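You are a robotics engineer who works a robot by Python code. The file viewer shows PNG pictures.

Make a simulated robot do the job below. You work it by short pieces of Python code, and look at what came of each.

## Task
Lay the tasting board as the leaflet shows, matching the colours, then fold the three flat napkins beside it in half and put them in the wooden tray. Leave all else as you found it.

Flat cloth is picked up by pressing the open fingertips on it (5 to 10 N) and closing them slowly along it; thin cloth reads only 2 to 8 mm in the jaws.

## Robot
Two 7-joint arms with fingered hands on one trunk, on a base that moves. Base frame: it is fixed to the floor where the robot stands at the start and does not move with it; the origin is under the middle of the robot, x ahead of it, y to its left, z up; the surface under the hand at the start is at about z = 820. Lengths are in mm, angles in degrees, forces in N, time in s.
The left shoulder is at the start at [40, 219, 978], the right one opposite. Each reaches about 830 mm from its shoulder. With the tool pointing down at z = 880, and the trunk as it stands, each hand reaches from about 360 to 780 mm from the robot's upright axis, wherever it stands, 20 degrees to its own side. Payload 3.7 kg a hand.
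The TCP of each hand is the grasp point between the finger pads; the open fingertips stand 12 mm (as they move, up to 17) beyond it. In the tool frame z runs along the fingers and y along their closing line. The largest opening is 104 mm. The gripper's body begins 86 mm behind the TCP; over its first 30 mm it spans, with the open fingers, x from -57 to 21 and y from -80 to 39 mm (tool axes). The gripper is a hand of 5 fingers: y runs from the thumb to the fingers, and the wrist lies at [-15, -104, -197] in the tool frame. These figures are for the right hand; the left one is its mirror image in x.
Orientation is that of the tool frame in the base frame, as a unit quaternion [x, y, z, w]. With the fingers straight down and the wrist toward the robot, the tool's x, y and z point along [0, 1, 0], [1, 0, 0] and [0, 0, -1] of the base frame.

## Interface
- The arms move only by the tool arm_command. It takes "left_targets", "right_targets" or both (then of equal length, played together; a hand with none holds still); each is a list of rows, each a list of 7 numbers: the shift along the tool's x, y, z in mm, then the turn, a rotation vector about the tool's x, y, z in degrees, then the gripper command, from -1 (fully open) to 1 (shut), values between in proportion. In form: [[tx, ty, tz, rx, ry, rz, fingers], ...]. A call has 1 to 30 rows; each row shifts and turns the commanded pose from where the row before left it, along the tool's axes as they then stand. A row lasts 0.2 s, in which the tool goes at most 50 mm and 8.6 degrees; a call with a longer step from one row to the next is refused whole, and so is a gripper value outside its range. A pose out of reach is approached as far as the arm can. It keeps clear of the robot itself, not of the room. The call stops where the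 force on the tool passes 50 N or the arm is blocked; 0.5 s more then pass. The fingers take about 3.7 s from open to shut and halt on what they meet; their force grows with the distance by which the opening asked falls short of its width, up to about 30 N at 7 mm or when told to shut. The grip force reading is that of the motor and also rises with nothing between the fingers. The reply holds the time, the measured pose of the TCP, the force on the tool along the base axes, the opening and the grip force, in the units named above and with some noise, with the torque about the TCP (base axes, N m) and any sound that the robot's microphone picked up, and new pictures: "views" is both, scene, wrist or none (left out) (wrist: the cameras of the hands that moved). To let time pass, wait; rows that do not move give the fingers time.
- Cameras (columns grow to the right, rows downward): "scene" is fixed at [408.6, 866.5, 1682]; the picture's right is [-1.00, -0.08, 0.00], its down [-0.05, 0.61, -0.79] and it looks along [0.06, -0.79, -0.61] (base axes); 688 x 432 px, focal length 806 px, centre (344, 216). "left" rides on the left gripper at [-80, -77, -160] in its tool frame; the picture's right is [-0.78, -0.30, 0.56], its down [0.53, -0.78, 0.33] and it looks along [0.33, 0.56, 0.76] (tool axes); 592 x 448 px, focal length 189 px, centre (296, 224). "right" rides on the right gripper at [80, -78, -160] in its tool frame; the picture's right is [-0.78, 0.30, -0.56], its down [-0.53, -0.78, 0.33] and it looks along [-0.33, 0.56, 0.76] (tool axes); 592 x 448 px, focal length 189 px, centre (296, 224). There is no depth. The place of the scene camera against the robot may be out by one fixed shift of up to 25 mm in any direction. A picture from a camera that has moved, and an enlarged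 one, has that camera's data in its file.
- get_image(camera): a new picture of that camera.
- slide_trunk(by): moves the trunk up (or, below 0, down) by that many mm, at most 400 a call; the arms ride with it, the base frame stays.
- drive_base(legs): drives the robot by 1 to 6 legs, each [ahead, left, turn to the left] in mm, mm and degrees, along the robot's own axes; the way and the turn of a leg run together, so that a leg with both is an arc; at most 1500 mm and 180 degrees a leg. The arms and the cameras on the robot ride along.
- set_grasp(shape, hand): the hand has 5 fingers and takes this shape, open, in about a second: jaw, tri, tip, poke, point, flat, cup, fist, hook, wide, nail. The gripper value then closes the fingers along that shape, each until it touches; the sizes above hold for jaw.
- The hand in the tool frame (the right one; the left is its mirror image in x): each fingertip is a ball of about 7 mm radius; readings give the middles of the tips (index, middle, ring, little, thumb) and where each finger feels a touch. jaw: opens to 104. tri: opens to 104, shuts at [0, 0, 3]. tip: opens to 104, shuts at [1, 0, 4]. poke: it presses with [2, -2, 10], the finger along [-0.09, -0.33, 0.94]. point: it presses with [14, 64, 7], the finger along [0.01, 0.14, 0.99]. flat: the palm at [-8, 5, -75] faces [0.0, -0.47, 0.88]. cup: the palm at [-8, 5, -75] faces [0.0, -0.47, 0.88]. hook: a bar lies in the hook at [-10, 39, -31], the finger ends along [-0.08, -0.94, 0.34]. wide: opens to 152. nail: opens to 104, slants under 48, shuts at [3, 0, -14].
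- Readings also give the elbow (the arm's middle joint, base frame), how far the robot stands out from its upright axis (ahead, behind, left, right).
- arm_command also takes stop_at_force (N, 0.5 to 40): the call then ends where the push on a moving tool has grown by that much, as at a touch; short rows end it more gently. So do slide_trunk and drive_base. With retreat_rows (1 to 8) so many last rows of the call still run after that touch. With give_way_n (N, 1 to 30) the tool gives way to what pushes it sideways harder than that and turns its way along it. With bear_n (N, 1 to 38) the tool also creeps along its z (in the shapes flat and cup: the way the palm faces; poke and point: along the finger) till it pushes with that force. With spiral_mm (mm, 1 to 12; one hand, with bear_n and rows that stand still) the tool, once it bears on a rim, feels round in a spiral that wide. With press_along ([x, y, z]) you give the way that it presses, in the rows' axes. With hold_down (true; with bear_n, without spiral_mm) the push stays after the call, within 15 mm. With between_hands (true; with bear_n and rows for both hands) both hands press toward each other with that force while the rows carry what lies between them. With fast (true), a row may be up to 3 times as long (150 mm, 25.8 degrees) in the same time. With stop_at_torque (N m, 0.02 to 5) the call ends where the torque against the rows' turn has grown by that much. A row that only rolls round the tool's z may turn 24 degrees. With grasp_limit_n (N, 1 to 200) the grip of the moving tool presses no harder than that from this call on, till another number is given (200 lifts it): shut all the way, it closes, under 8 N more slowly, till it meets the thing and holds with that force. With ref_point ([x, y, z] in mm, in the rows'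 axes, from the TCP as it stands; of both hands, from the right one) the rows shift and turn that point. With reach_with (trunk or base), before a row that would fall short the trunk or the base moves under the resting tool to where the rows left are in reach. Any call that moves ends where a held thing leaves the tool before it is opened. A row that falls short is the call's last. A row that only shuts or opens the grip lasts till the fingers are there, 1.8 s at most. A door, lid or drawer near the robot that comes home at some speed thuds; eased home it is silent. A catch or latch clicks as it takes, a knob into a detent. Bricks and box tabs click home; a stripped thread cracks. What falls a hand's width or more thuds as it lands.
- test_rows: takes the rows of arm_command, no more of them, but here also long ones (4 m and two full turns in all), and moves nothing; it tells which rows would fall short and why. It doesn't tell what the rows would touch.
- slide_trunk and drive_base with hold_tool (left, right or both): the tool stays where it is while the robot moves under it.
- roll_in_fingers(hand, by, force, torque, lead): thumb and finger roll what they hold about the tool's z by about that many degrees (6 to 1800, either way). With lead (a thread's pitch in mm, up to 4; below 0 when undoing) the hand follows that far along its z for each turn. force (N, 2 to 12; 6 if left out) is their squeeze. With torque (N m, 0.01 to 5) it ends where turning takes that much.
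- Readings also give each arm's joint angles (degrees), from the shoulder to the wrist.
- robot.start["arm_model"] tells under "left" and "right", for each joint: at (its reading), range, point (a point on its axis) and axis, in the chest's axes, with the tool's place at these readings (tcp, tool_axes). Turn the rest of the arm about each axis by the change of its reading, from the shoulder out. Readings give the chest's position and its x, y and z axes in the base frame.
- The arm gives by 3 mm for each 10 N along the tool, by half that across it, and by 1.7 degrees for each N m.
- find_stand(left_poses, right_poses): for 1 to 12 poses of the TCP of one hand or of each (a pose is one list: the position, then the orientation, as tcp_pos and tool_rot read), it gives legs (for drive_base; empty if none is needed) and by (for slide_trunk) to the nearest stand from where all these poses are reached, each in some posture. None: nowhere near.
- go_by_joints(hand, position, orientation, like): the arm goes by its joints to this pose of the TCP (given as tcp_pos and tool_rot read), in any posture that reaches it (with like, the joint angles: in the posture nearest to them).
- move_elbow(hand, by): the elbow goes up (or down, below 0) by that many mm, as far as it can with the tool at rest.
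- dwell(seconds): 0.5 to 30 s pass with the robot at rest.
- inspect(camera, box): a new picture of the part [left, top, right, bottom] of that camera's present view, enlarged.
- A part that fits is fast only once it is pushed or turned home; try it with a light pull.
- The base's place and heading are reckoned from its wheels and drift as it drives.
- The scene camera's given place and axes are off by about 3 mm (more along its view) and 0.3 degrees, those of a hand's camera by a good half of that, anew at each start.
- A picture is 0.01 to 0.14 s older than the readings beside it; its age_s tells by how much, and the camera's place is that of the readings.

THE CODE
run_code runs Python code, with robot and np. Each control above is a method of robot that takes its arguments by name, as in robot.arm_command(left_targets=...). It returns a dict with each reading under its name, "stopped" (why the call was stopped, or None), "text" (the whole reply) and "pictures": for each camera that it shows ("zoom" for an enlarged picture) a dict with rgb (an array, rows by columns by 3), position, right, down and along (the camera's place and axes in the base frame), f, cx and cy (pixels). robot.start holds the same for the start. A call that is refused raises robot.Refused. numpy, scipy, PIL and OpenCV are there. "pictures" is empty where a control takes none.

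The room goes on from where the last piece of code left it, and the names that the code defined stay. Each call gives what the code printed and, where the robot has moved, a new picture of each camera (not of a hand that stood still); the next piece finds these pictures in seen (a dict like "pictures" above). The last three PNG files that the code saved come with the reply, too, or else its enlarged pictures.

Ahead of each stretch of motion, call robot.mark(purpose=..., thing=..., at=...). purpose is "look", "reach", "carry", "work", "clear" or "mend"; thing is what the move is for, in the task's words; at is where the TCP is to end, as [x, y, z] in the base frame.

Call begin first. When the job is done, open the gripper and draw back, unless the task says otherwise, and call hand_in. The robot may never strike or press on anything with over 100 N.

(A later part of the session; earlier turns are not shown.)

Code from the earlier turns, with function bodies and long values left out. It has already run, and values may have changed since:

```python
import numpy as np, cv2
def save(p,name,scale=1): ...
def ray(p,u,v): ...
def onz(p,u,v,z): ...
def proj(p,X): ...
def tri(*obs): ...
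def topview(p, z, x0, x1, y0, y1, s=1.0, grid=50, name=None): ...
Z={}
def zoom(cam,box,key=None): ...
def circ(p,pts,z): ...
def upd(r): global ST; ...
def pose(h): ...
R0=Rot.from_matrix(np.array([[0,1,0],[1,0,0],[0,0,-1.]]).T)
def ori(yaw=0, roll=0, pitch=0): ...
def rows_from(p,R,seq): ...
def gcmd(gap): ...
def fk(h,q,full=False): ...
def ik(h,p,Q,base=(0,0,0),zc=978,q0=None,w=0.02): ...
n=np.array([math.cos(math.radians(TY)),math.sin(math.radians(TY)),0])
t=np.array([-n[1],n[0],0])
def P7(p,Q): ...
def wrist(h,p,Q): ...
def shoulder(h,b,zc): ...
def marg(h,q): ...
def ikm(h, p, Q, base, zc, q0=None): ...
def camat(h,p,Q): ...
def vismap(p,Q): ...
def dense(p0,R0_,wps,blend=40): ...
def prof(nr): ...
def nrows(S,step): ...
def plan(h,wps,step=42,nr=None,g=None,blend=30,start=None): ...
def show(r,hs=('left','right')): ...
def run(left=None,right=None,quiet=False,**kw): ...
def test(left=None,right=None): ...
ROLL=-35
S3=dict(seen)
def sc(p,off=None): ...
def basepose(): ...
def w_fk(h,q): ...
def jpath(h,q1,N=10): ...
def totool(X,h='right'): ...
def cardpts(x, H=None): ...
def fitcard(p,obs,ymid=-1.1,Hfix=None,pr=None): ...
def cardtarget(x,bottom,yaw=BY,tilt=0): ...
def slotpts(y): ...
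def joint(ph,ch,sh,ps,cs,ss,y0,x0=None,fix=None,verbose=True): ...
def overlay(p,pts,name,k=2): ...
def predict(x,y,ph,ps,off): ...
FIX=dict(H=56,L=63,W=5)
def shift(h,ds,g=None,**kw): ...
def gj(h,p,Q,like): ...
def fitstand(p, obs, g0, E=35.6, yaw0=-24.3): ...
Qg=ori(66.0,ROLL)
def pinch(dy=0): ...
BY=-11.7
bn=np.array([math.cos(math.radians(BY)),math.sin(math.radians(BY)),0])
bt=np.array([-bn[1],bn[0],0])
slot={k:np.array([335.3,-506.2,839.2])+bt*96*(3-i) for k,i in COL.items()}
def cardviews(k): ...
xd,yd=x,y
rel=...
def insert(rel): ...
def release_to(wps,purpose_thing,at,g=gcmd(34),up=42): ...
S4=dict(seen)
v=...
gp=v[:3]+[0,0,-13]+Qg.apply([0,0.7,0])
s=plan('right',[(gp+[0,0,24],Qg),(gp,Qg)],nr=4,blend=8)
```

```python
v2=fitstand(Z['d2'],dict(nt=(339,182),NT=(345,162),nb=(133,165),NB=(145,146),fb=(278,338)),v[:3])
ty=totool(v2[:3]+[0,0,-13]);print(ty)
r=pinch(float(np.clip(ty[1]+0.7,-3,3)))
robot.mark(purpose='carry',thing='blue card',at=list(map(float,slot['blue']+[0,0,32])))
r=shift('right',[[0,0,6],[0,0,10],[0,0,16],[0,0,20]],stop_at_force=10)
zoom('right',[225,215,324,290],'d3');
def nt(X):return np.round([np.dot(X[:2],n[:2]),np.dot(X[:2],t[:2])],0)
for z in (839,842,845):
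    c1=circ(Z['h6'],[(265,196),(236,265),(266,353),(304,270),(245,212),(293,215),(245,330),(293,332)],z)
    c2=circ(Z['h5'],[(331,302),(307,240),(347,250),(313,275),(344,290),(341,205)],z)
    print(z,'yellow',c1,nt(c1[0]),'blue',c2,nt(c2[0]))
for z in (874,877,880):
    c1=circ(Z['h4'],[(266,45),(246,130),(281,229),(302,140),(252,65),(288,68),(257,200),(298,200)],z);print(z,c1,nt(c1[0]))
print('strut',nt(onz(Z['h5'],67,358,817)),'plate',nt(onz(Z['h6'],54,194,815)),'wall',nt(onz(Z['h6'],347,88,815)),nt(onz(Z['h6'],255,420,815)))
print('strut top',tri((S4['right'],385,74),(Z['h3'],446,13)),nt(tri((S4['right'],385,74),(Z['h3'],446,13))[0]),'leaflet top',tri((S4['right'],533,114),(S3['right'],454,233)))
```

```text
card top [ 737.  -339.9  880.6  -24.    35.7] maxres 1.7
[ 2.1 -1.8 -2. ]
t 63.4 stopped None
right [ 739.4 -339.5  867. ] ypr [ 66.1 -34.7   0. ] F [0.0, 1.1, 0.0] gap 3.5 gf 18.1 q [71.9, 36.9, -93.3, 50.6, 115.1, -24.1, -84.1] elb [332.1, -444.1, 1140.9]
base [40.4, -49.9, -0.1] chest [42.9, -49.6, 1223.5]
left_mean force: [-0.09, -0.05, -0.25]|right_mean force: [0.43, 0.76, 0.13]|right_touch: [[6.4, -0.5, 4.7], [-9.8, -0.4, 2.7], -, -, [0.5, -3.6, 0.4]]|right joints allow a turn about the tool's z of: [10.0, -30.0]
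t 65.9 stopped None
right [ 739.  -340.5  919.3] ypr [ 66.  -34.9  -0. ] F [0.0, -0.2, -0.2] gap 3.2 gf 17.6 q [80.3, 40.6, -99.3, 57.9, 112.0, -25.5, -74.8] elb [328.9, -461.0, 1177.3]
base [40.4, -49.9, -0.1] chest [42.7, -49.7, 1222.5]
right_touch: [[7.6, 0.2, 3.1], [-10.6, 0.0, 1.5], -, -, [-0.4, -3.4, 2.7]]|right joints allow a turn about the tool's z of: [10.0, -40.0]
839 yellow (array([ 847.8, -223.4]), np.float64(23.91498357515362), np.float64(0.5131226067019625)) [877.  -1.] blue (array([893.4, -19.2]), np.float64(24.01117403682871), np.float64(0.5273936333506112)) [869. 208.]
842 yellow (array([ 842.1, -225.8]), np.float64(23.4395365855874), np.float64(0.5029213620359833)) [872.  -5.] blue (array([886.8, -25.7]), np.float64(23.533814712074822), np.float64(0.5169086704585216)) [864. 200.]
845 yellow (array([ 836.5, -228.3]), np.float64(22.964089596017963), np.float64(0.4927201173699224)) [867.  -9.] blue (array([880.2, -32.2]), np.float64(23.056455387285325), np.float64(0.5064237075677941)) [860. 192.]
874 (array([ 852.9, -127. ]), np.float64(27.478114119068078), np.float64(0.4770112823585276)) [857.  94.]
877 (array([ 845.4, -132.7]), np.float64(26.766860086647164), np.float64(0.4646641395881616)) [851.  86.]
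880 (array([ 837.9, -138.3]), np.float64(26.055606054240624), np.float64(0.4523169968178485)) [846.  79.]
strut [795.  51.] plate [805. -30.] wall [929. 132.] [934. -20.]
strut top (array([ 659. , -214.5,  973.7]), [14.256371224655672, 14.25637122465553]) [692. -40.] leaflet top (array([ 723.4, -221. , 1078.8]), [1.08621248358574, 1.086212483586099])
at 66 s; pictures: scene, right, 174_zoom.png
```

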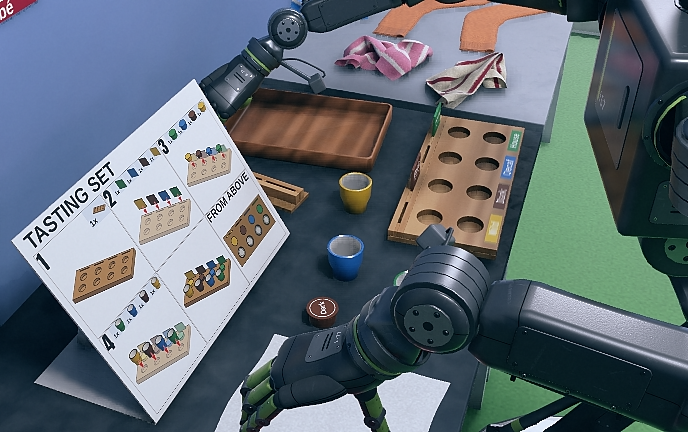

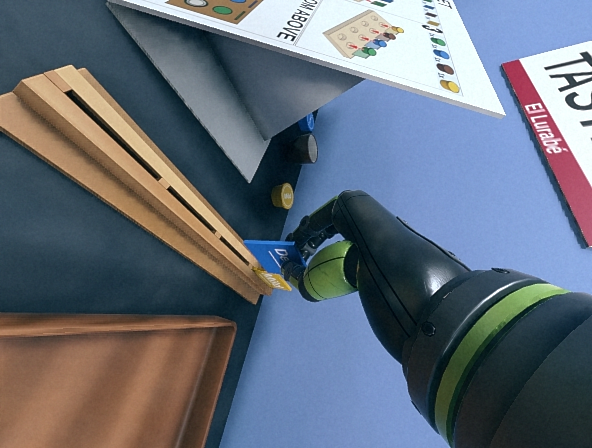

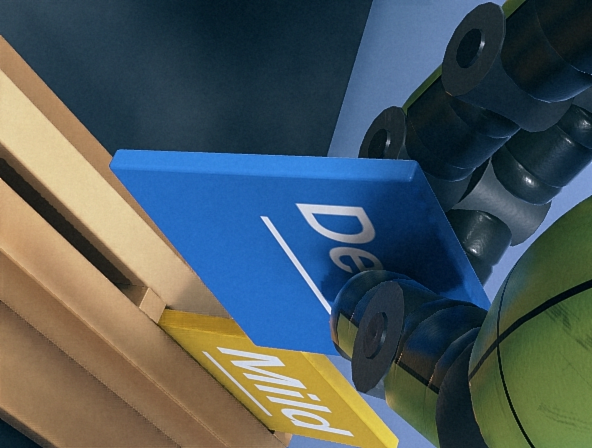

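```python
xb,e=fitcard(Z['d3'],dict(nb=(109,166),NB=(116,149),nt=(410,180),NT=(415,160),fb=(254,346)),Hfix=56,ymid=-1.6);print(xb.round(2),e)
slot['dark']=np.array([375.7,-320,839]);slot['blue']=(slot['dark']+slot['green'])/2;slot['yellow']=slot['dark']+bt*95.7
xb2=xb.copy();xb2[3]+=2;xb2[1]-=1
pT,QT=cardtarget(xb2,slot['blue']+[0,0,11],BY)
s=plan('right',[((640,-370,970),ori(55,ROLL)),(pT+[40,0,85],ori(0,ROLL)),(pT+[0,0,40],QT),(pT,QT)],step=38,blend=22)
if 'every row' in test(right=s)['text']:
    r=run(right=s);cardviews('blue')
```

```text
[22.9 -2.8 36.7  2.4 -0.8  3.5 56. ] 1.4004517400177672
TEST right hand would fall short: row 13, 14 (row 13: joint 4 at its end (1 is at the shoulder); short by 19.0 mm and 4.0 degrees; another posture of the arm reaches the last pose; with reach_with the robot looks for a place from which the rows are in reach)
right fingertips at the last pose, as now bent (base frame): [[362.0, -407.0, 885.0], [359.0, -421.0, 896.0], [349.0, -392.0, 960.0], [345.0, -399.0, 971.0], [347.0, -409.0, 891.0]]
at 66 s; pictures: scene
```

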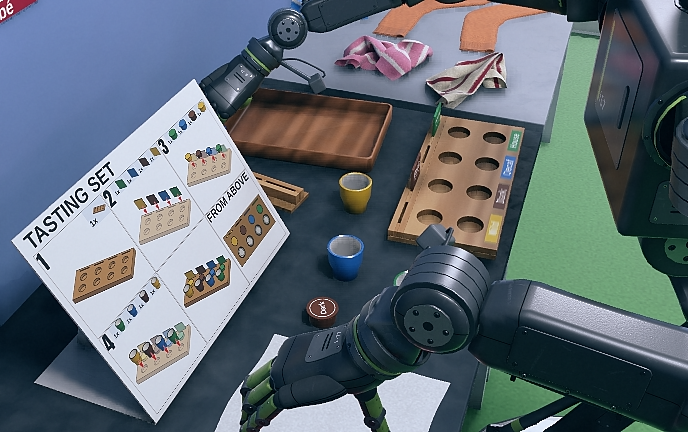

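```python
s=plan('right',[((640,-370,960),ori(55,ROLL)),(pT+[70,0,48],ori(3,ROLL)),(pT+[8,0,20],QT),(pT,QT)],step=38,blend=22)
if 'every row' in test(right=s)['text']:
    r=run(right=s);cardviews('blue')
```

```text
TEST every row is in reach
right fingertips at the last pose, as now bent (base frame): [[363.0, -406.0, 885.0], [360.0, -421.0, 896.0], [349.0, -392.0, 960.0], [346.0, -399.0, 971.0], [348.0, -409.0, 891.0]]
t 69.2 stopped None
right [ 355.6 -410.2  892.3] ypr [-11.6 -34.1  -5.5] F [0.2, -0.2, 0.2] gap 3.2 gf 18.3 q [69.0, 69.4, -115.6, 141.0, 5.8, -102.0, 82.6] elb [197.1, -560.2, 1169.0]
base [40.4, -49.9, -0.1] chest [41.3, -50.2, 1223.0]
right_touch: [[8.4, -0.1, 2.9], [-10.0, -0.2, 1.9], -, -, [0.3, -4.7, 1.5]]|right joints allow a turn about the tool's z of: [10.0, -280.0]
at 69 s; pictures: scene, right, 180_zoom.png, 181_zoom.png
```

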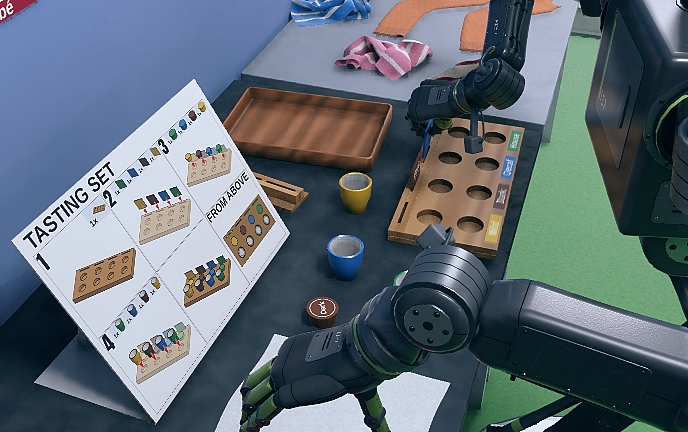

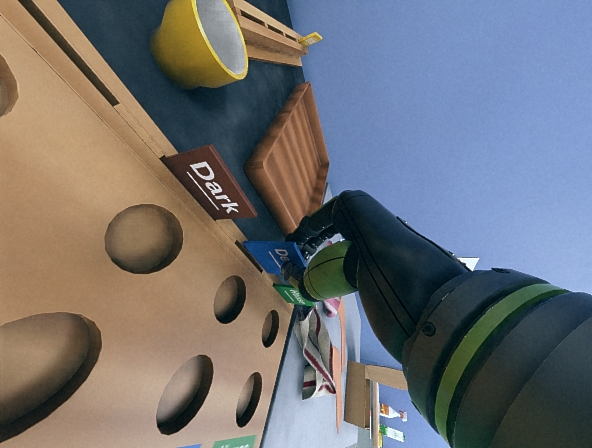

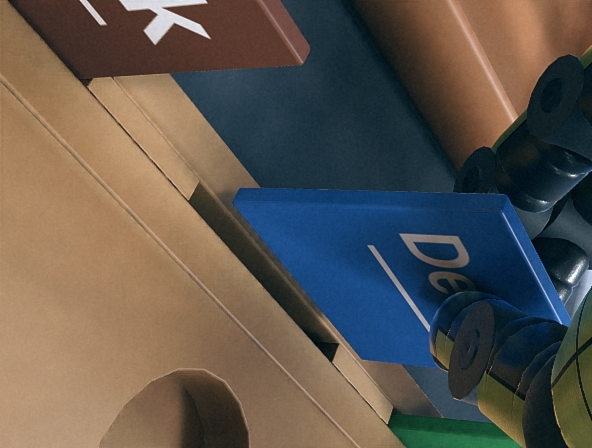

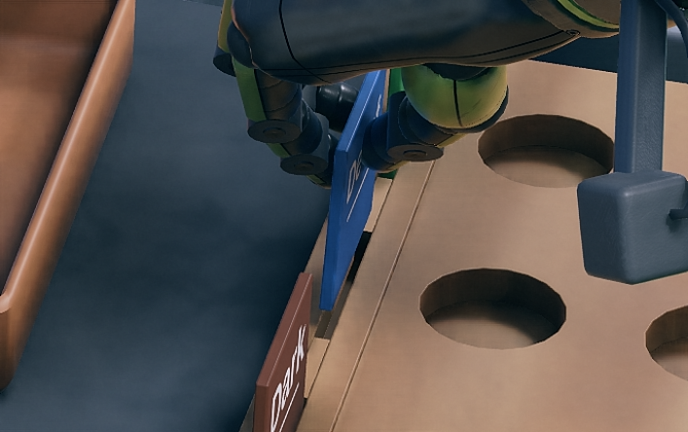

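```python
x,y,rel,ang=joint(Z['ph'],dict(nb=(233,203),NB=(240,188),nt=(502,211),NT=(506,194),fb=(360,359)),{'N':(200,181),'n':(188,201),'F':(338,344),'f':(330,361),'f1':(87,87),'n-1':(387,424),'N-1':(394,409)},
 Z['ps'],dict(NB=(319,308),nb=(330,310),NT=(335,149),nt=(346,151),fb=(371,207)),dict(N=(315,337),n=(330,340),f=(373,233),f1=(307,400)),slot['blue'],xb,FIX)
xb,yb=x,y
pT,QT=cardtarget(x,y[:3]+[0,0,3],y[3])
r=run(right=plan('right',[(pT,QT)],nr=2));print(pT,(QT*R0.inv()).as_euler('ZXY',degrees=True))
cardviews('blue')
```

```text
card [22.72, -2.49, 37.71, 3.38, -0.51, 3.2, 56.1] 
slot [356.21, -413.08, 838.78, -11.67, 62.98, 4.92, 95.91] off [-0.5  7.4 -4.3] maxres 1.6 rms 0.68
card bottom rel slot (along,across,down) [0.3, -0.0, -9.5] angles [-1.18, 0.39, 0.02]
t 69.8 stopped None
right [ 357.1 -410.6  886.2] ypr [-11.  -34.6  -4.4] F [0.2, -0.3, -0.1] gap 3.2 gf 18.0 q [68.6, 68.7, -115.4, 139.7, 6.8, -101.3, 82.2] elb [200.0, -559.2, 1166.8]
base [40.4, -49.9, -0.1] chest [41.5, -50.1, 1223.0]
right_touch: [[7.6, 0.2, 2.5], [-9.5, 0.0, 1.8], -, -, [0.4, -4.0, 1.4]]|right joints allow a turn about the tool's z of: [20.0, -280.0]
[ 356.5 -410.4  885.8] [-10.8 -34.5  -4.1]
at 70 s; pictures: scene, right, 184_zoom.png, 185_zoom.png
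```

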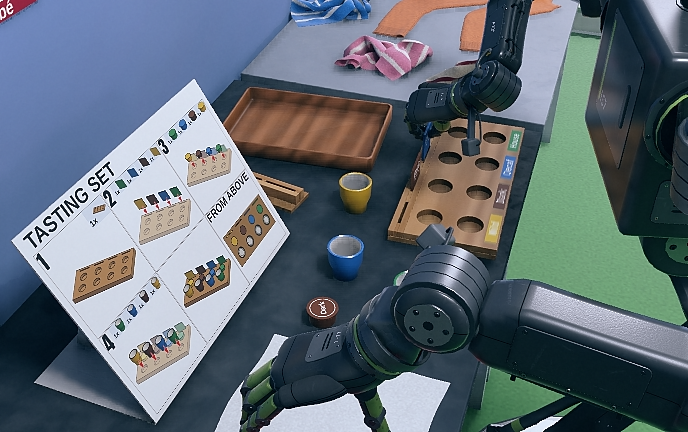

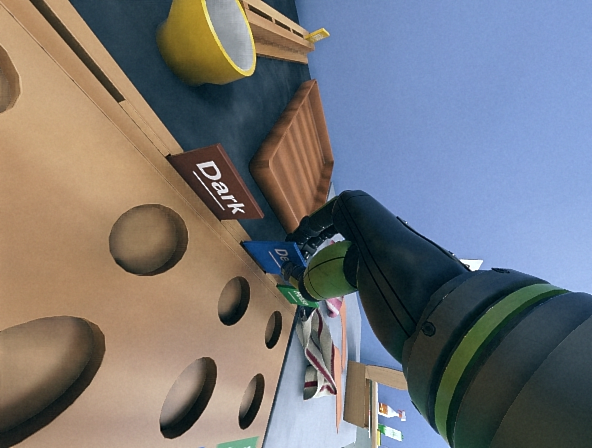

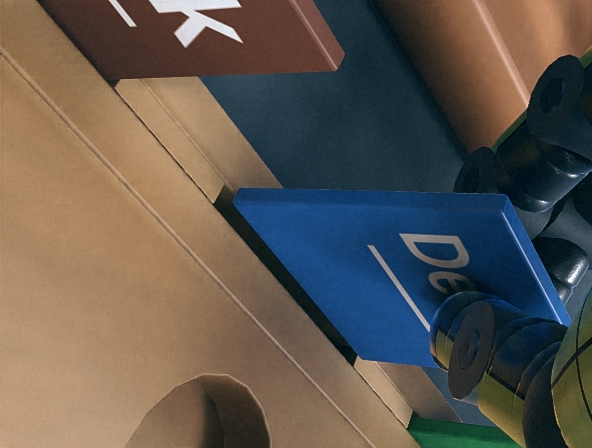

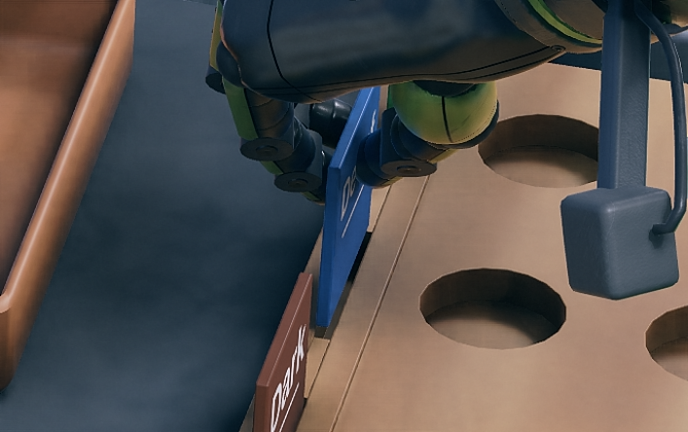

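```python
x,y,rel,ang=joint(Z['ph'],dict(nb=(233,203),NB=(240,188),nt=(502,211),NT=(506,194),fb=(360,359)),{'N':(226,184),'n':(214,205),'f':(352,366),'f1':(114,89),'n-1':(407,429),'N-1':(414,413)},
 Z['ps'],dict(NB=(316,324),nb=(327,326),NT=(328,165),nt=(339,167),fb=(368,223)),dict(N=(315,337),n=(330,340),f=(373,233),f1=(307,400)),slot['blue'],xb,FIX)
if abs(rel[0])<2.5 and abs(rel[1])<2.5:
    r=insert(rel);cardviews('blue')
```

```text
card [22.88, -2.61, 37.67, 3.57, -0.2, 3.2, 56.02] 
slot [356.26, -413.94, 838.55, -11.6, 62.97, 4.97, 96.16] off [-0.6  2.3 -7.5] maxres 2.4 rms 0.78
card bottom rel slot (along,across,down) [0.86, 0.44, -3.58] angles [-0.0, 0.25, 0.07]
t 72.2 stopped stopped in row 9 (right hand): the force on the tool changed by as much as was asked; the commanded pose now lies on the row's line, as far along as the tool got
right [ 356.8 -411.3  871.4] ypr [-10.9 -34.4  -4.3] F [0.1, -0.1, 0.7] gap 3.5 gf 18.1 q [68.3, 67.3, -117.9, 137.6, 5.5, -100.2, 84.4] elb [205.1, -555.9, 1164.0]
base [40.4, -49.9, -0.1] chest [41.4, -50.0, 1222.8]
right_touch: [[8.3, 0.1, 3.4], [-10.6, 0.6, 1.3], -, -, [-1.6, -3.9, 2.3]]|right joints allow a turn about the tool's z of: [20.0, -280.0]
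sank 14.800000000000068
at 72 s; pictures: scene, right, 188_zoom.png, 189_zoom.png
```

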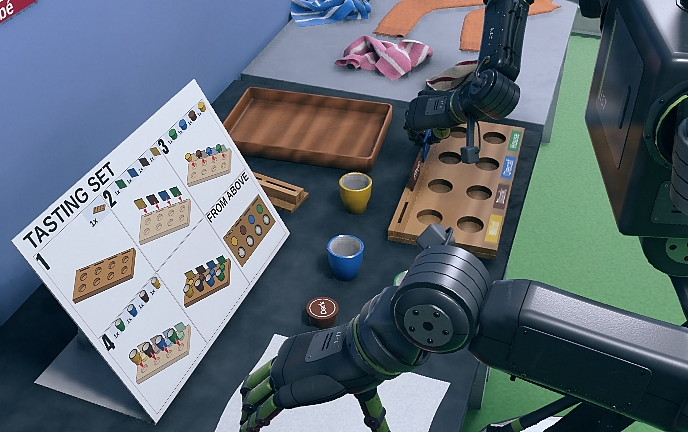

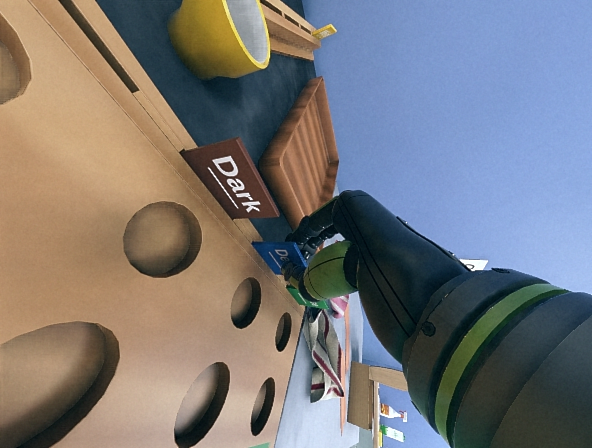

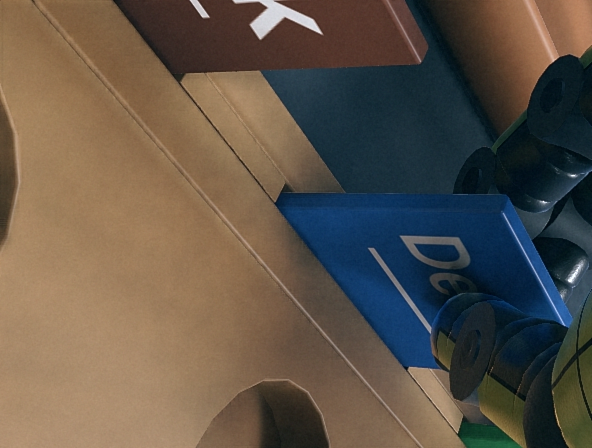

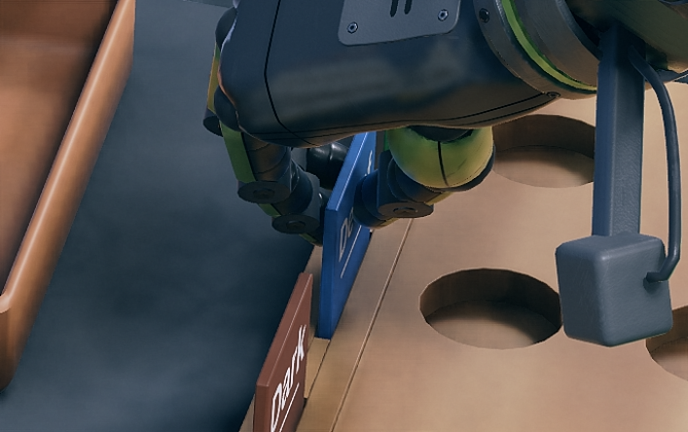

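```python
p_,R_=pose('right')
robot.mark(purpose='clear',thing='blue card',at=list(map(float,p_+[0,0,36])))
s=plan('right',[(p_+[2,0,40],R_),(p_+[60,0,65],ori(0,ROLL)),((590,-380,975),ori(45,ROLL)),((735,-338,925),Qg)],g=gcmd(34),step=36,blend=12)
print([q[0].round() for q in s[:4]])
if 'every row' in test(right=s)['text']:
    run(right=[(p_,R_,gcmd(26))],quiet=True)
    s=plan('right',[(p_+[0,0,36],R_)],g=gcmd(34),nr=2)+plan('right',[(p_+[60,0,65],ori(0,ROLL)),((590,-380,975),ori(45,ROLL)),((735,-338,925),Qg)],g=gcmd(34),step=40,start=(p_+[0,0,36],R_))
    robot.mark(purpose='reach',thing='yellow card',at=[803,-369,868])
    r=run(right=s)
    r=upd(robot.drive_base(legs=[[72,-30,0]]));show(r)
    zoom('right',[205,225,304,300],'d1');zoom('right',[250,60,370,190],'h7');
```

```text
[array([ 358., -411.,  889.]), array([ 373., -411.,  918.]), array([ 406., -411.,  932.]), array([ 434., -408.,  940.])]
TEST every row is in reach
right fingertips at the last pose, as now bent (base frame): [[732.0, -330.0, 916.0], [746.0, -335.0, 927.0], [718.0, -333.0, 992.0], [723.0, -337.0, 1003.0], [733.0, -345.0, 923.0]]
t 77.4 stopped None
right [ 735.4 -335.2  922.9] ypr [ 66.  -34.9  -0. ] F [-0.2, -0.1, 0.3] gap 33.6 gf 0.1 q [81.2, 41.1, -100.5, 60.1, 109.9, -24.8, -71.5] elb [328.1, -464.1, 1182.2]
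base [40.4, -49.9, -0.1] chest [42.9, -49.5, 1223.8]
right joints allow a turn about the tool's z of: [10.0, -50.0]
t 79.1 stopped None
left [ 544.   349.8 1051.4] ypr [-10.   -0.1   0.2] F [0.2, 0.1, -0.4] gap 103.8 gf 0.0 q [82.2, 92.9, -77.4, 111.3, -93.9, 57.9, -169.9] elb [157.0, 454.9, 1228.0]
right [ 810.3 -365.   922.5] ypr [ 66.6 -34.9   0.3] F [-0.1, -0.2, -0.3] gap 33.6 gf 0.1 q [81.2, 41.3, -100.4, 60.4, 109.7, -25.0, -71.8] elb [402.0, -494.9, 1182.0]
base [113.6, -80.8, 0.3] chest [118.3, -81.1, 1223.6]
at 79 s; pictures: scene, right, left, 195_zoom.png, 196_zoom.png
```

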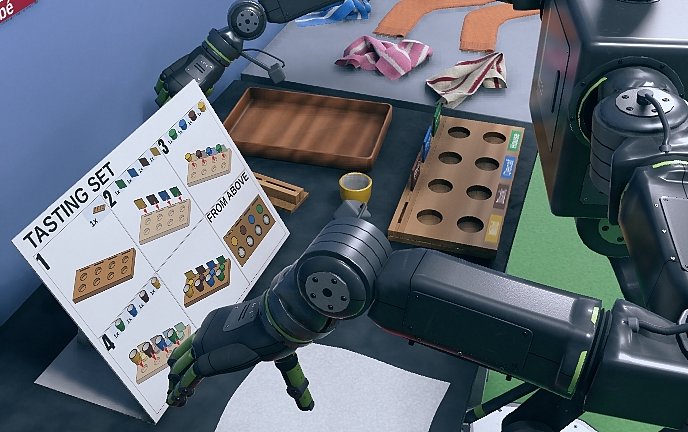

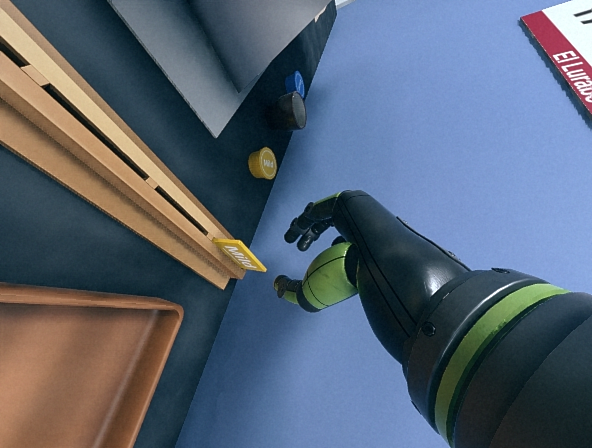

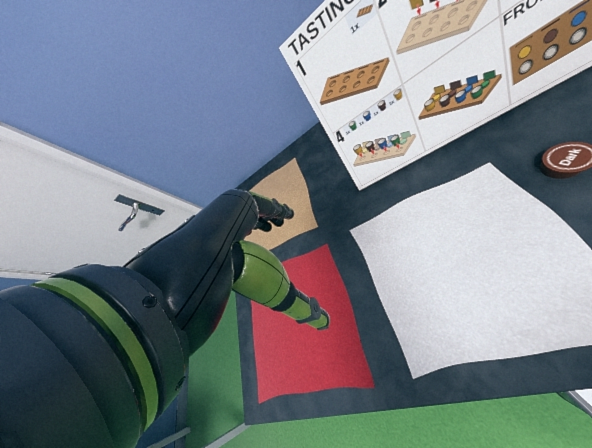

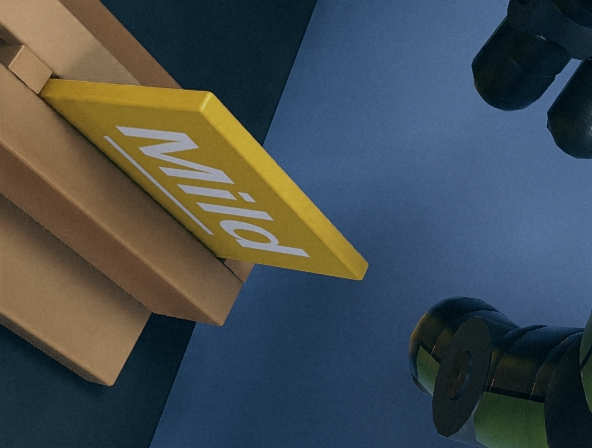

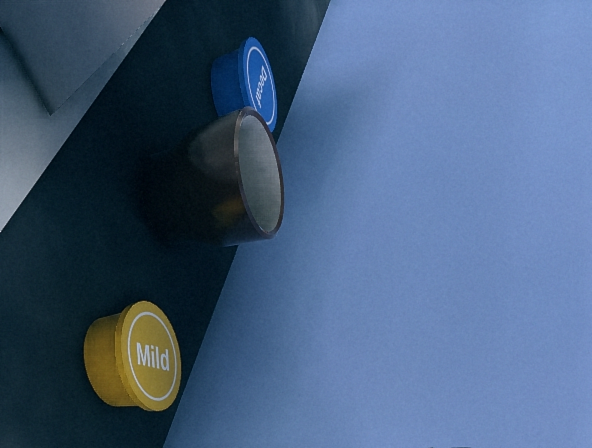

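```python
S5=dict(seen)
p=zoom('right',[180,0,370,145],'h8');save(np.clip(255*(p['rgb']/255.)**0.6,0,255).astype(np.uint8),'a.png')
v=fitstand(Z['d1'],dict(nt=(203,111),NT=(212,92),ft=(362,281),FT=(369,263),nb=(39,96),NB=(52,78),fb=(217,258)),[803,-369,881],yaw0=-23.8)
gp=v[:3]+[0,0,-13]+Qg.apply([0,0.7,0])
print(nt(gp),'wall',nt(onz(Z['d1'],318,0,815)),nt(onz(Z['d1'],152,446,815)))
s=plan('right',[(gp+[0,0,30],Qg),(gp,Qg)],nr=5,blend=8)
if 'every row' in test(right=s)['text']:
    r=run(right=s,stop_at_force=8)
    zoom('right',[235,215,334,290],'d2');save(Z['d2'],'b.png')
```

```text
card top [ 803.7 -369.3  880.9  -23.8   36.5] maxres 1.9
[ 871. -153.] wall [935. -79.] [ 937. -198.]
TEST every row is in reach
right fingertips at the last pose, as now bent (base frame): [[808.0, -344.0, 860.0], [822.0, -350.0, 871.0], [790.0, -370.0, 928.0], [794.0, -373.0, 940.0], [795.0, -391.0, 866.0]]
t 82.4 stopped None
right [ 803.7 -367.5  869.2] ypr [ 66.3 -35.    0.4] F [0.2, -0.1, 0.1] gap 33.6 gf 0.2 q [73.0, 39.2, -95.7, 55.6, 111.0, -22.1, -78.2] elb [401.1, -485.0, 1147.0]
base [113.3, -80.7, 0.3] chest [116.4, -80.4, 1223.7]
right joints allow a turn about the tool's z of: [10.0, -40.0]
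at 82 s; pictures: scene, right, a.png, b.png
```

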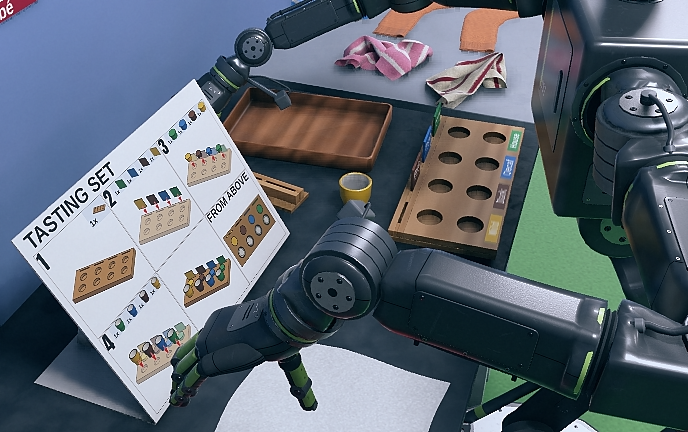

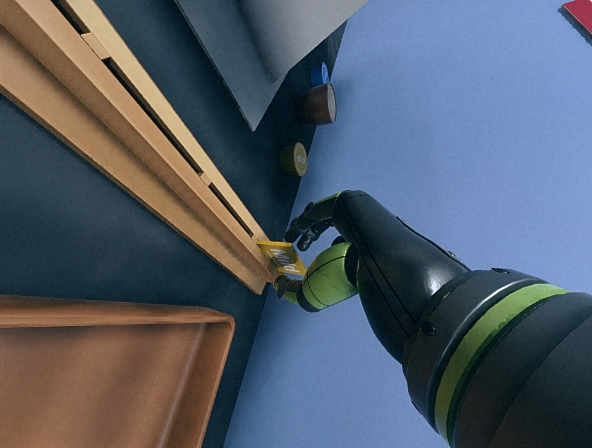

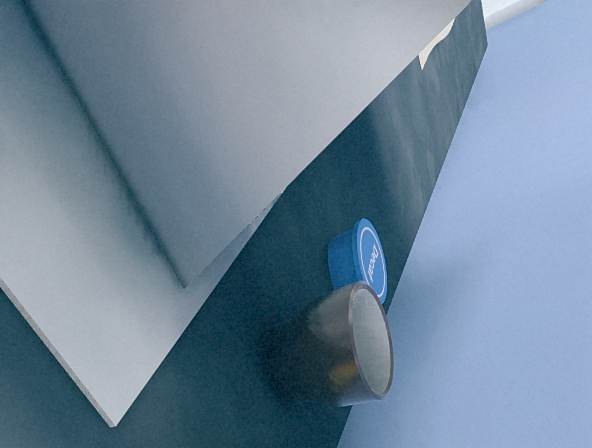

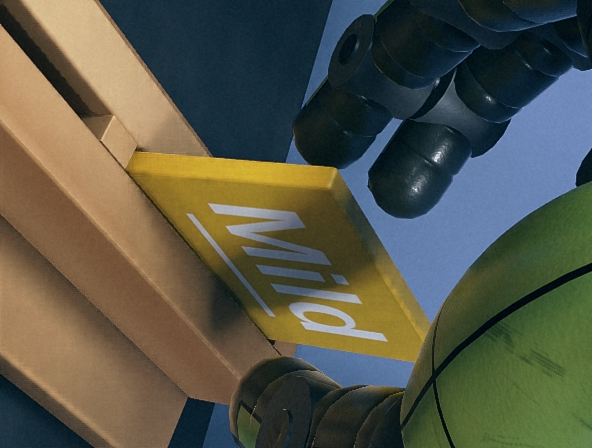

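```python
S6=dict(seen)
v2=fitstand(Z['d2'],dict(nt=(330,189),NT=(336,169),nb=(125,169),NB=(136,151),fb=(270,341)),v[:3])
ty=totool(v2[:3]+[0,0,-13]);print(ty)
r=pinch(float(np.clip(ty[1]+1.0,-3,3)))
robot.mark(purpose='carry',thing='yellow card',at=list(map(float,slot['yellow']+[0,0,32])))
r=shift('right',[[0,0,6],[0,0,10],[0,0,16],[0,0,20]],stop_at_force=10)
zoom('right',[225,215,324,290],'d3');
```

```text
card top [ 800.7 -368.9  881.   -23.9   35.8] maxres 1.5
[ 2.5 -2.5 -0.3]
t 85.3 stopped None
right [ 802.8 -368.6  869.2] ypr [ 66.3 -35.    0.4] F [0.8, 1.1, 0.5] gap 0.0 gf 17.9 q [72.9, 39.5, -95.6, 55.9, 111.0, -22.1, -78.4] elb [400.0, -487.2, 1147.0]
base [113.4, -80.7, 0.3] chest [116.5, -80.1, 1223.7]
left_mean force: [-0.14, 0.11, -0.17]|right_mean force: [0.72, 0.72, 0.3]|right_touch: [[7.3, 0.2, 4.1], [-5.4, 0.6, 3.4], -, -, [0.2, -3.4, 2.5]]|right joints allow a turn about the tool's z of: [10.0, -40.0]
t 87.9 stopped None
right [ 802.5 -369.9  920.1] ypr [ 66.1 -35.    0.2] F [-0.1, 0.1, -0.3] gap 0.0 gf 17.9 q [81.0, 42.8, -100.6, 62.4, 107.8, -24.2, -69.9] elb [396.9, -501.1, 1182.0]
base [113.3, -80.7, 0.3] chest [116.4, -80.4, 1223.4]
right_touch: [[8.6, 1.1, 4.0], [-6.3, 0.0, 3.3], -, -, [0.7, -2.8, 2.6]]|right joints allow a turn about the tool's z of: [10.0, -50.0]
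at 88 s; pictures: scene, right, 205_zoom.png
```

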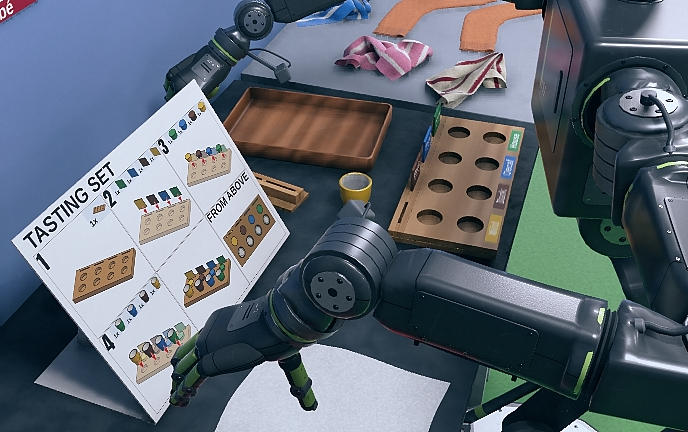

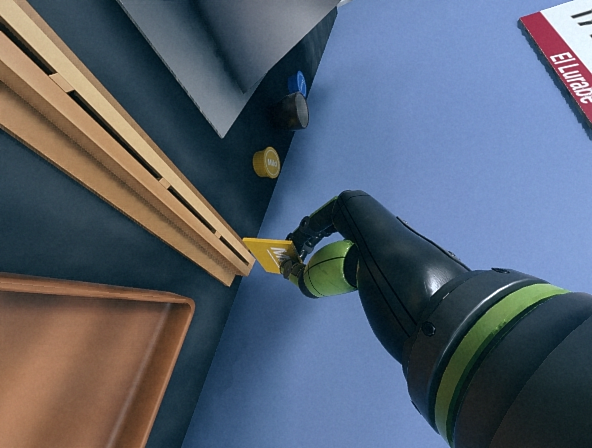

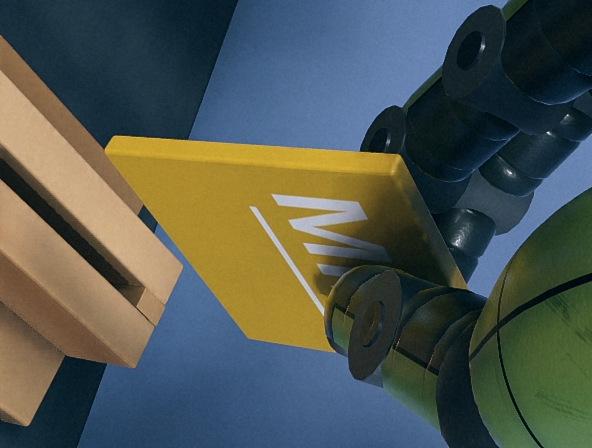

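```python
xy_,e=fitcard(Z['d3'],dict(nb=(103,151),NB=(112,135),nt=(392,176),NT=(400,155),fb=(246,338)),Hfix=56);print(xy_.round(2),e)
x2=xy_.copy();x2[3]+=1.5;x2[1]-=.5
pT,QT=cardtarget(x2,slot['yellow']+[0,0,11],BY)
s=plan('right',[((680,-360,970),ori(55,ROLL)),(pT+[70,-15,65],ori(5,ROLL)),(pT+[8,0,25],QT),(pT,QT)],step=38,blend=22)
test(right=s+[(pT+[0,0,-25],QT,1)])
b,zc=basepose()
for bb in [b,(40,-50,0),(20,-20,0),(60,0,0)]:
    print(bb,ikm('right',pT+[0,0,-10],QT,bb,zc,q0=np.array([72,44,-117,133,20,-113,96.]))[:2])
```

```text
[24.4 -0.8 38.9 -0.1 -1.1  4.8 56. ] 0.9445429993775937
TEST every row is in reach
right fingertips at the last pose, as now bent (base frame): [[402.0, -221.0, 863.0], [400.0, -233.0, 871.0], [391.0, -209.0, 938.0], [388.0, -216.0, 949.0], [388.0, -224.0, 868.0]]
(113.3, -80.7, 0.3) (array([  95. ,   -2.5, -135.7,  131.4,   63.4, -102.9,  137.2]), 0.07154936225862069)
(40, -50, 0) (array([  94. ,   13.9, -132.9,  125.3,   50.9, -101.7,  116.9]), 0.04714677679337535)
(20, -20, 0) (array([  90.8,   24.3, -129.5,  125. ,   42.7, -102.8,  107.3]), 0.04778581721895576)
(60, 0, 0) (array([  90.8,   25.9, -133.9,  132.9,   40.7, -106. ,  114. ]), 0.07644184256474758)
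at 88 s; pictures: scene
```

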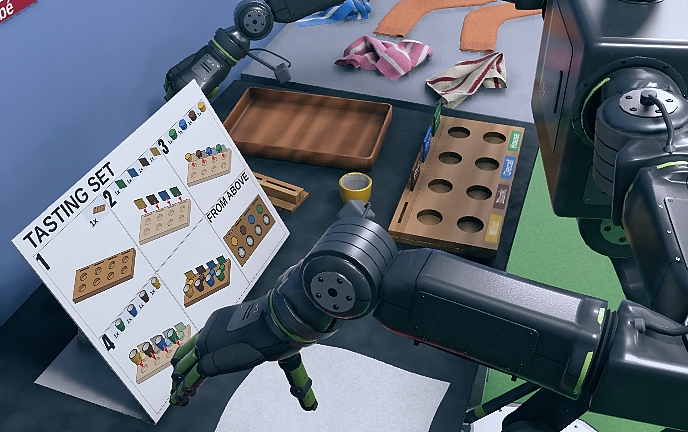

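```python
r=run(right=s);cardviews('yellow')
```

```text
t 91.5 stopped None
right [ 395.3 -225.2  896.2] ypr [ -7.7 -33.7  -2. ] F [0.2, -0.2, 0.1] gap 0.0 gf 18.1 q [87.5, 5.4, -127.8, 133.2, 57.9, -114.9, 131.0] elb [470.1, -314.0, 1198.0]
base [113.3, -80.7, 0.3] chest [115.3, -79.2, 1223.7]
right_touch: [[10.1, 1.1, 4.2], [-11.0, 1.3, 3.4], -, -, [0.1, -3.3, 3.3]]|right joints allow a turn about the tool's z of: [40.0, -290.0]
at 92 s; pictures: scene, right, 210_zoom.png, 211_zoom.png
```

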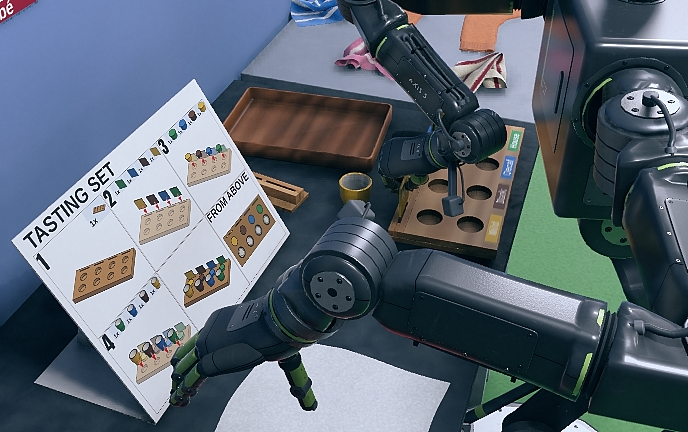

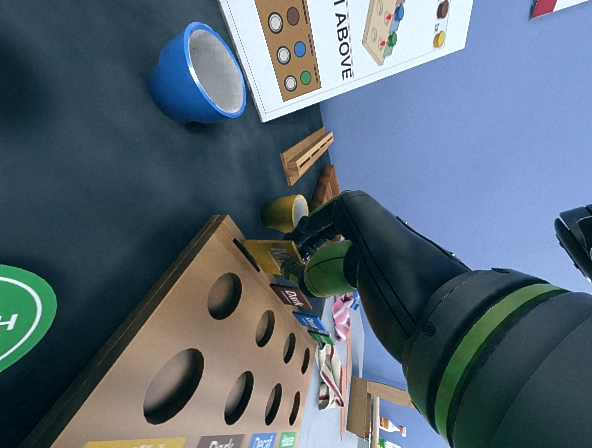

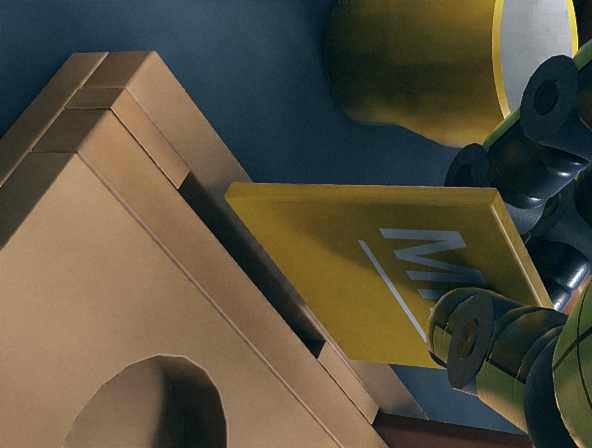

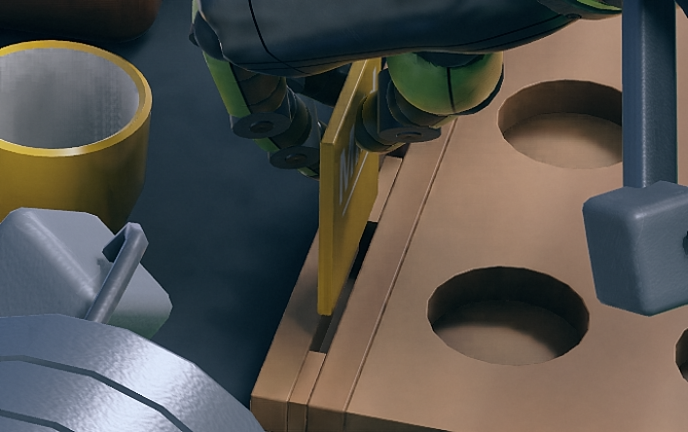

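```python
x,y,rel,ang=joint(Z['ph'],dict(nb=(224,197),NB=(232,182),nt=(489,206),NT=(496,188),fb=(350,359)),{'N':(190,170),'n':(177,189),'F':(326,342),'f':(317,358),'n-1':(372,425),'N-1':(380,409)},
 Z['ps'],dict(NB=(318,313),nb=(330,316),NT=(320,141),nt=(332,144),fb=(378,193)),{'N':(309,350),'n':(325,353),'f':(379,222),'n-1':(404,158)},slot['yellow'],xy_,FIX)
xy_,yy=x,y
pT,QT=cardtarget(x,y[:3]+[0,0,3],y[3])
r=run(right=plan('right',[(pT,QT)],nr=2));print(pT,(QT*R0.inv()).as_euler('ZXY',degrees=True))
cardviews('yellow')
```

```text
card [24.33, -2.27, 39.81, 3.64, -0.05, 4.69, 56.08] 
slot [394.81, -227.07, 838.66, -12.04, 63.0, 4.92, 95.55] off [-1.1  7.4 -5.4] maxres 2.1 rms 0.77
card bottom rel slot (along,across,down) [0.01, -0.64, -10.88] angles [2.09, 1.22, -0.8]
t 92.3 stopped None
right [ 394.2 -223.5  888.1] ypr [-10.1 -35.1  -4.5] F [0.2, -0.1, -0.2] gap 0.0 gf 17.6 q [86.8, 1.9, -130.2, 130.8, 59.4, -115.2, 134.3] elb [469.9, -294.8, 1193.9]
base [113.3, -80.7, 0.3] chest [115.5, -78.6, 1223.5]
right_touch: [[10.4, 0.5, 3.6], [-10.4, 1.0, 4.3], -, -, [-0.1, -3.1, 2.5]]|right joints allow a turn about the tool's z of: [40.0, -290.0]
[ 394.5 -224.   888.3] [ -9.9 -35.   -4.4]
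at 92 s; pictures: scene, right, 214_zoom.png, 215_zoom.png
```

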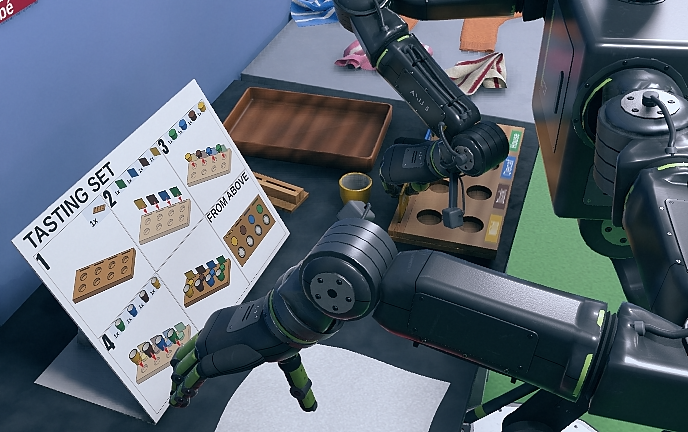

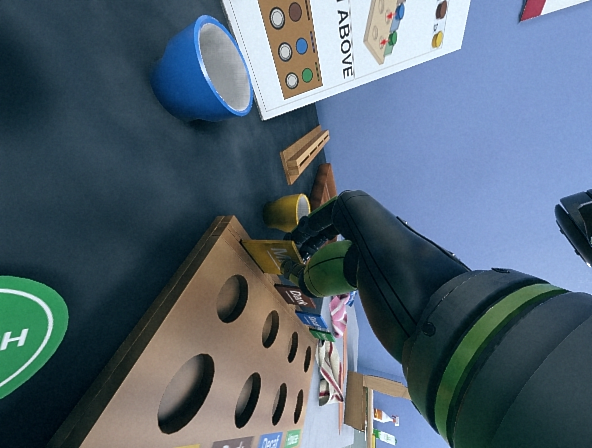

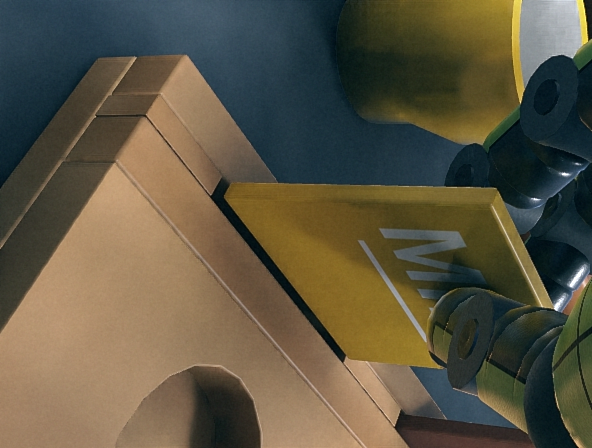

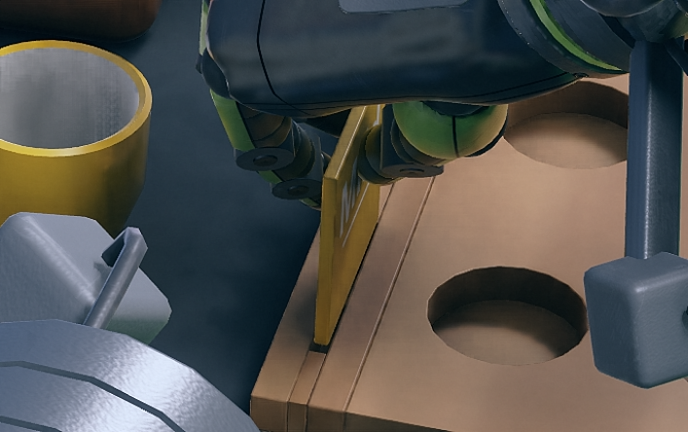

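```python
x,y,rel,ang=joint(Z['ph'],dict(nb=(224,197),NB=(232,182),nt=(489,206),NT=(496,188),fb=(350,359)),{'N':(222,176),'n':(210,196),'f':(343,362),'n-1':(394,428),'N-1':(402,413)},
 Z['ps'],dict(NB=(314,342),nb=(327,345),NT=(323,175),nt=(335,178),fb=(378,219)),{'N':(309,350),'n':(325,353),'f':(379,222)},slot['yellow'],xy_,FIX)
if abs(rel[0])<2.5 and abs(rel[1])<2.5:
    r=insert(rel);cardviews('yellow')
```

```text
card [24.6, -2.53, 39.07, 3.64, 0.0, 4.63, 56.04] 
slot [394.77, -227.38, 838.8, -12.1, 62.95, 4.89, 96.02] off [-1.1  8.4 -3.9] maxres 1.4 rms 0.54
card bottom rel slot (along,across,down) [1.33, -0.76, -3.12] angles [-0.03, -0.01, 0.05]
t 94.6 stopped stopped in row 9 (right hand): the force on the tool changed by as much as was asked; the commanded pose now lies on the row's line, as far along as the tool got
right [ 395.3 -224.6  873.7] ypr [-10.  -35.2  -4.6] F [0.3, 0.2, 1.4] gap 0.0 gf 18.3 q [85.1, 1.7, -132.1, 128.9, 57.2, -114.3, 134.1] elb [468.8, -294.8, 1184.0]
base [113.4, -80.7, 0.3] chest [115.6, -78.9, 1223.5]
right_touch: [[9.7, 1.2, 3.1], [-9.9, 1.2, 4.1], -, -, [-0.3, -3.0, 3.1]]|right joints allow a turn about the tool's z of: [40.0, -290.0]
sank 14.399999999999977
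at 95 s; pictures: scene, right, 218_zoom.png, 219_zoom.png
```

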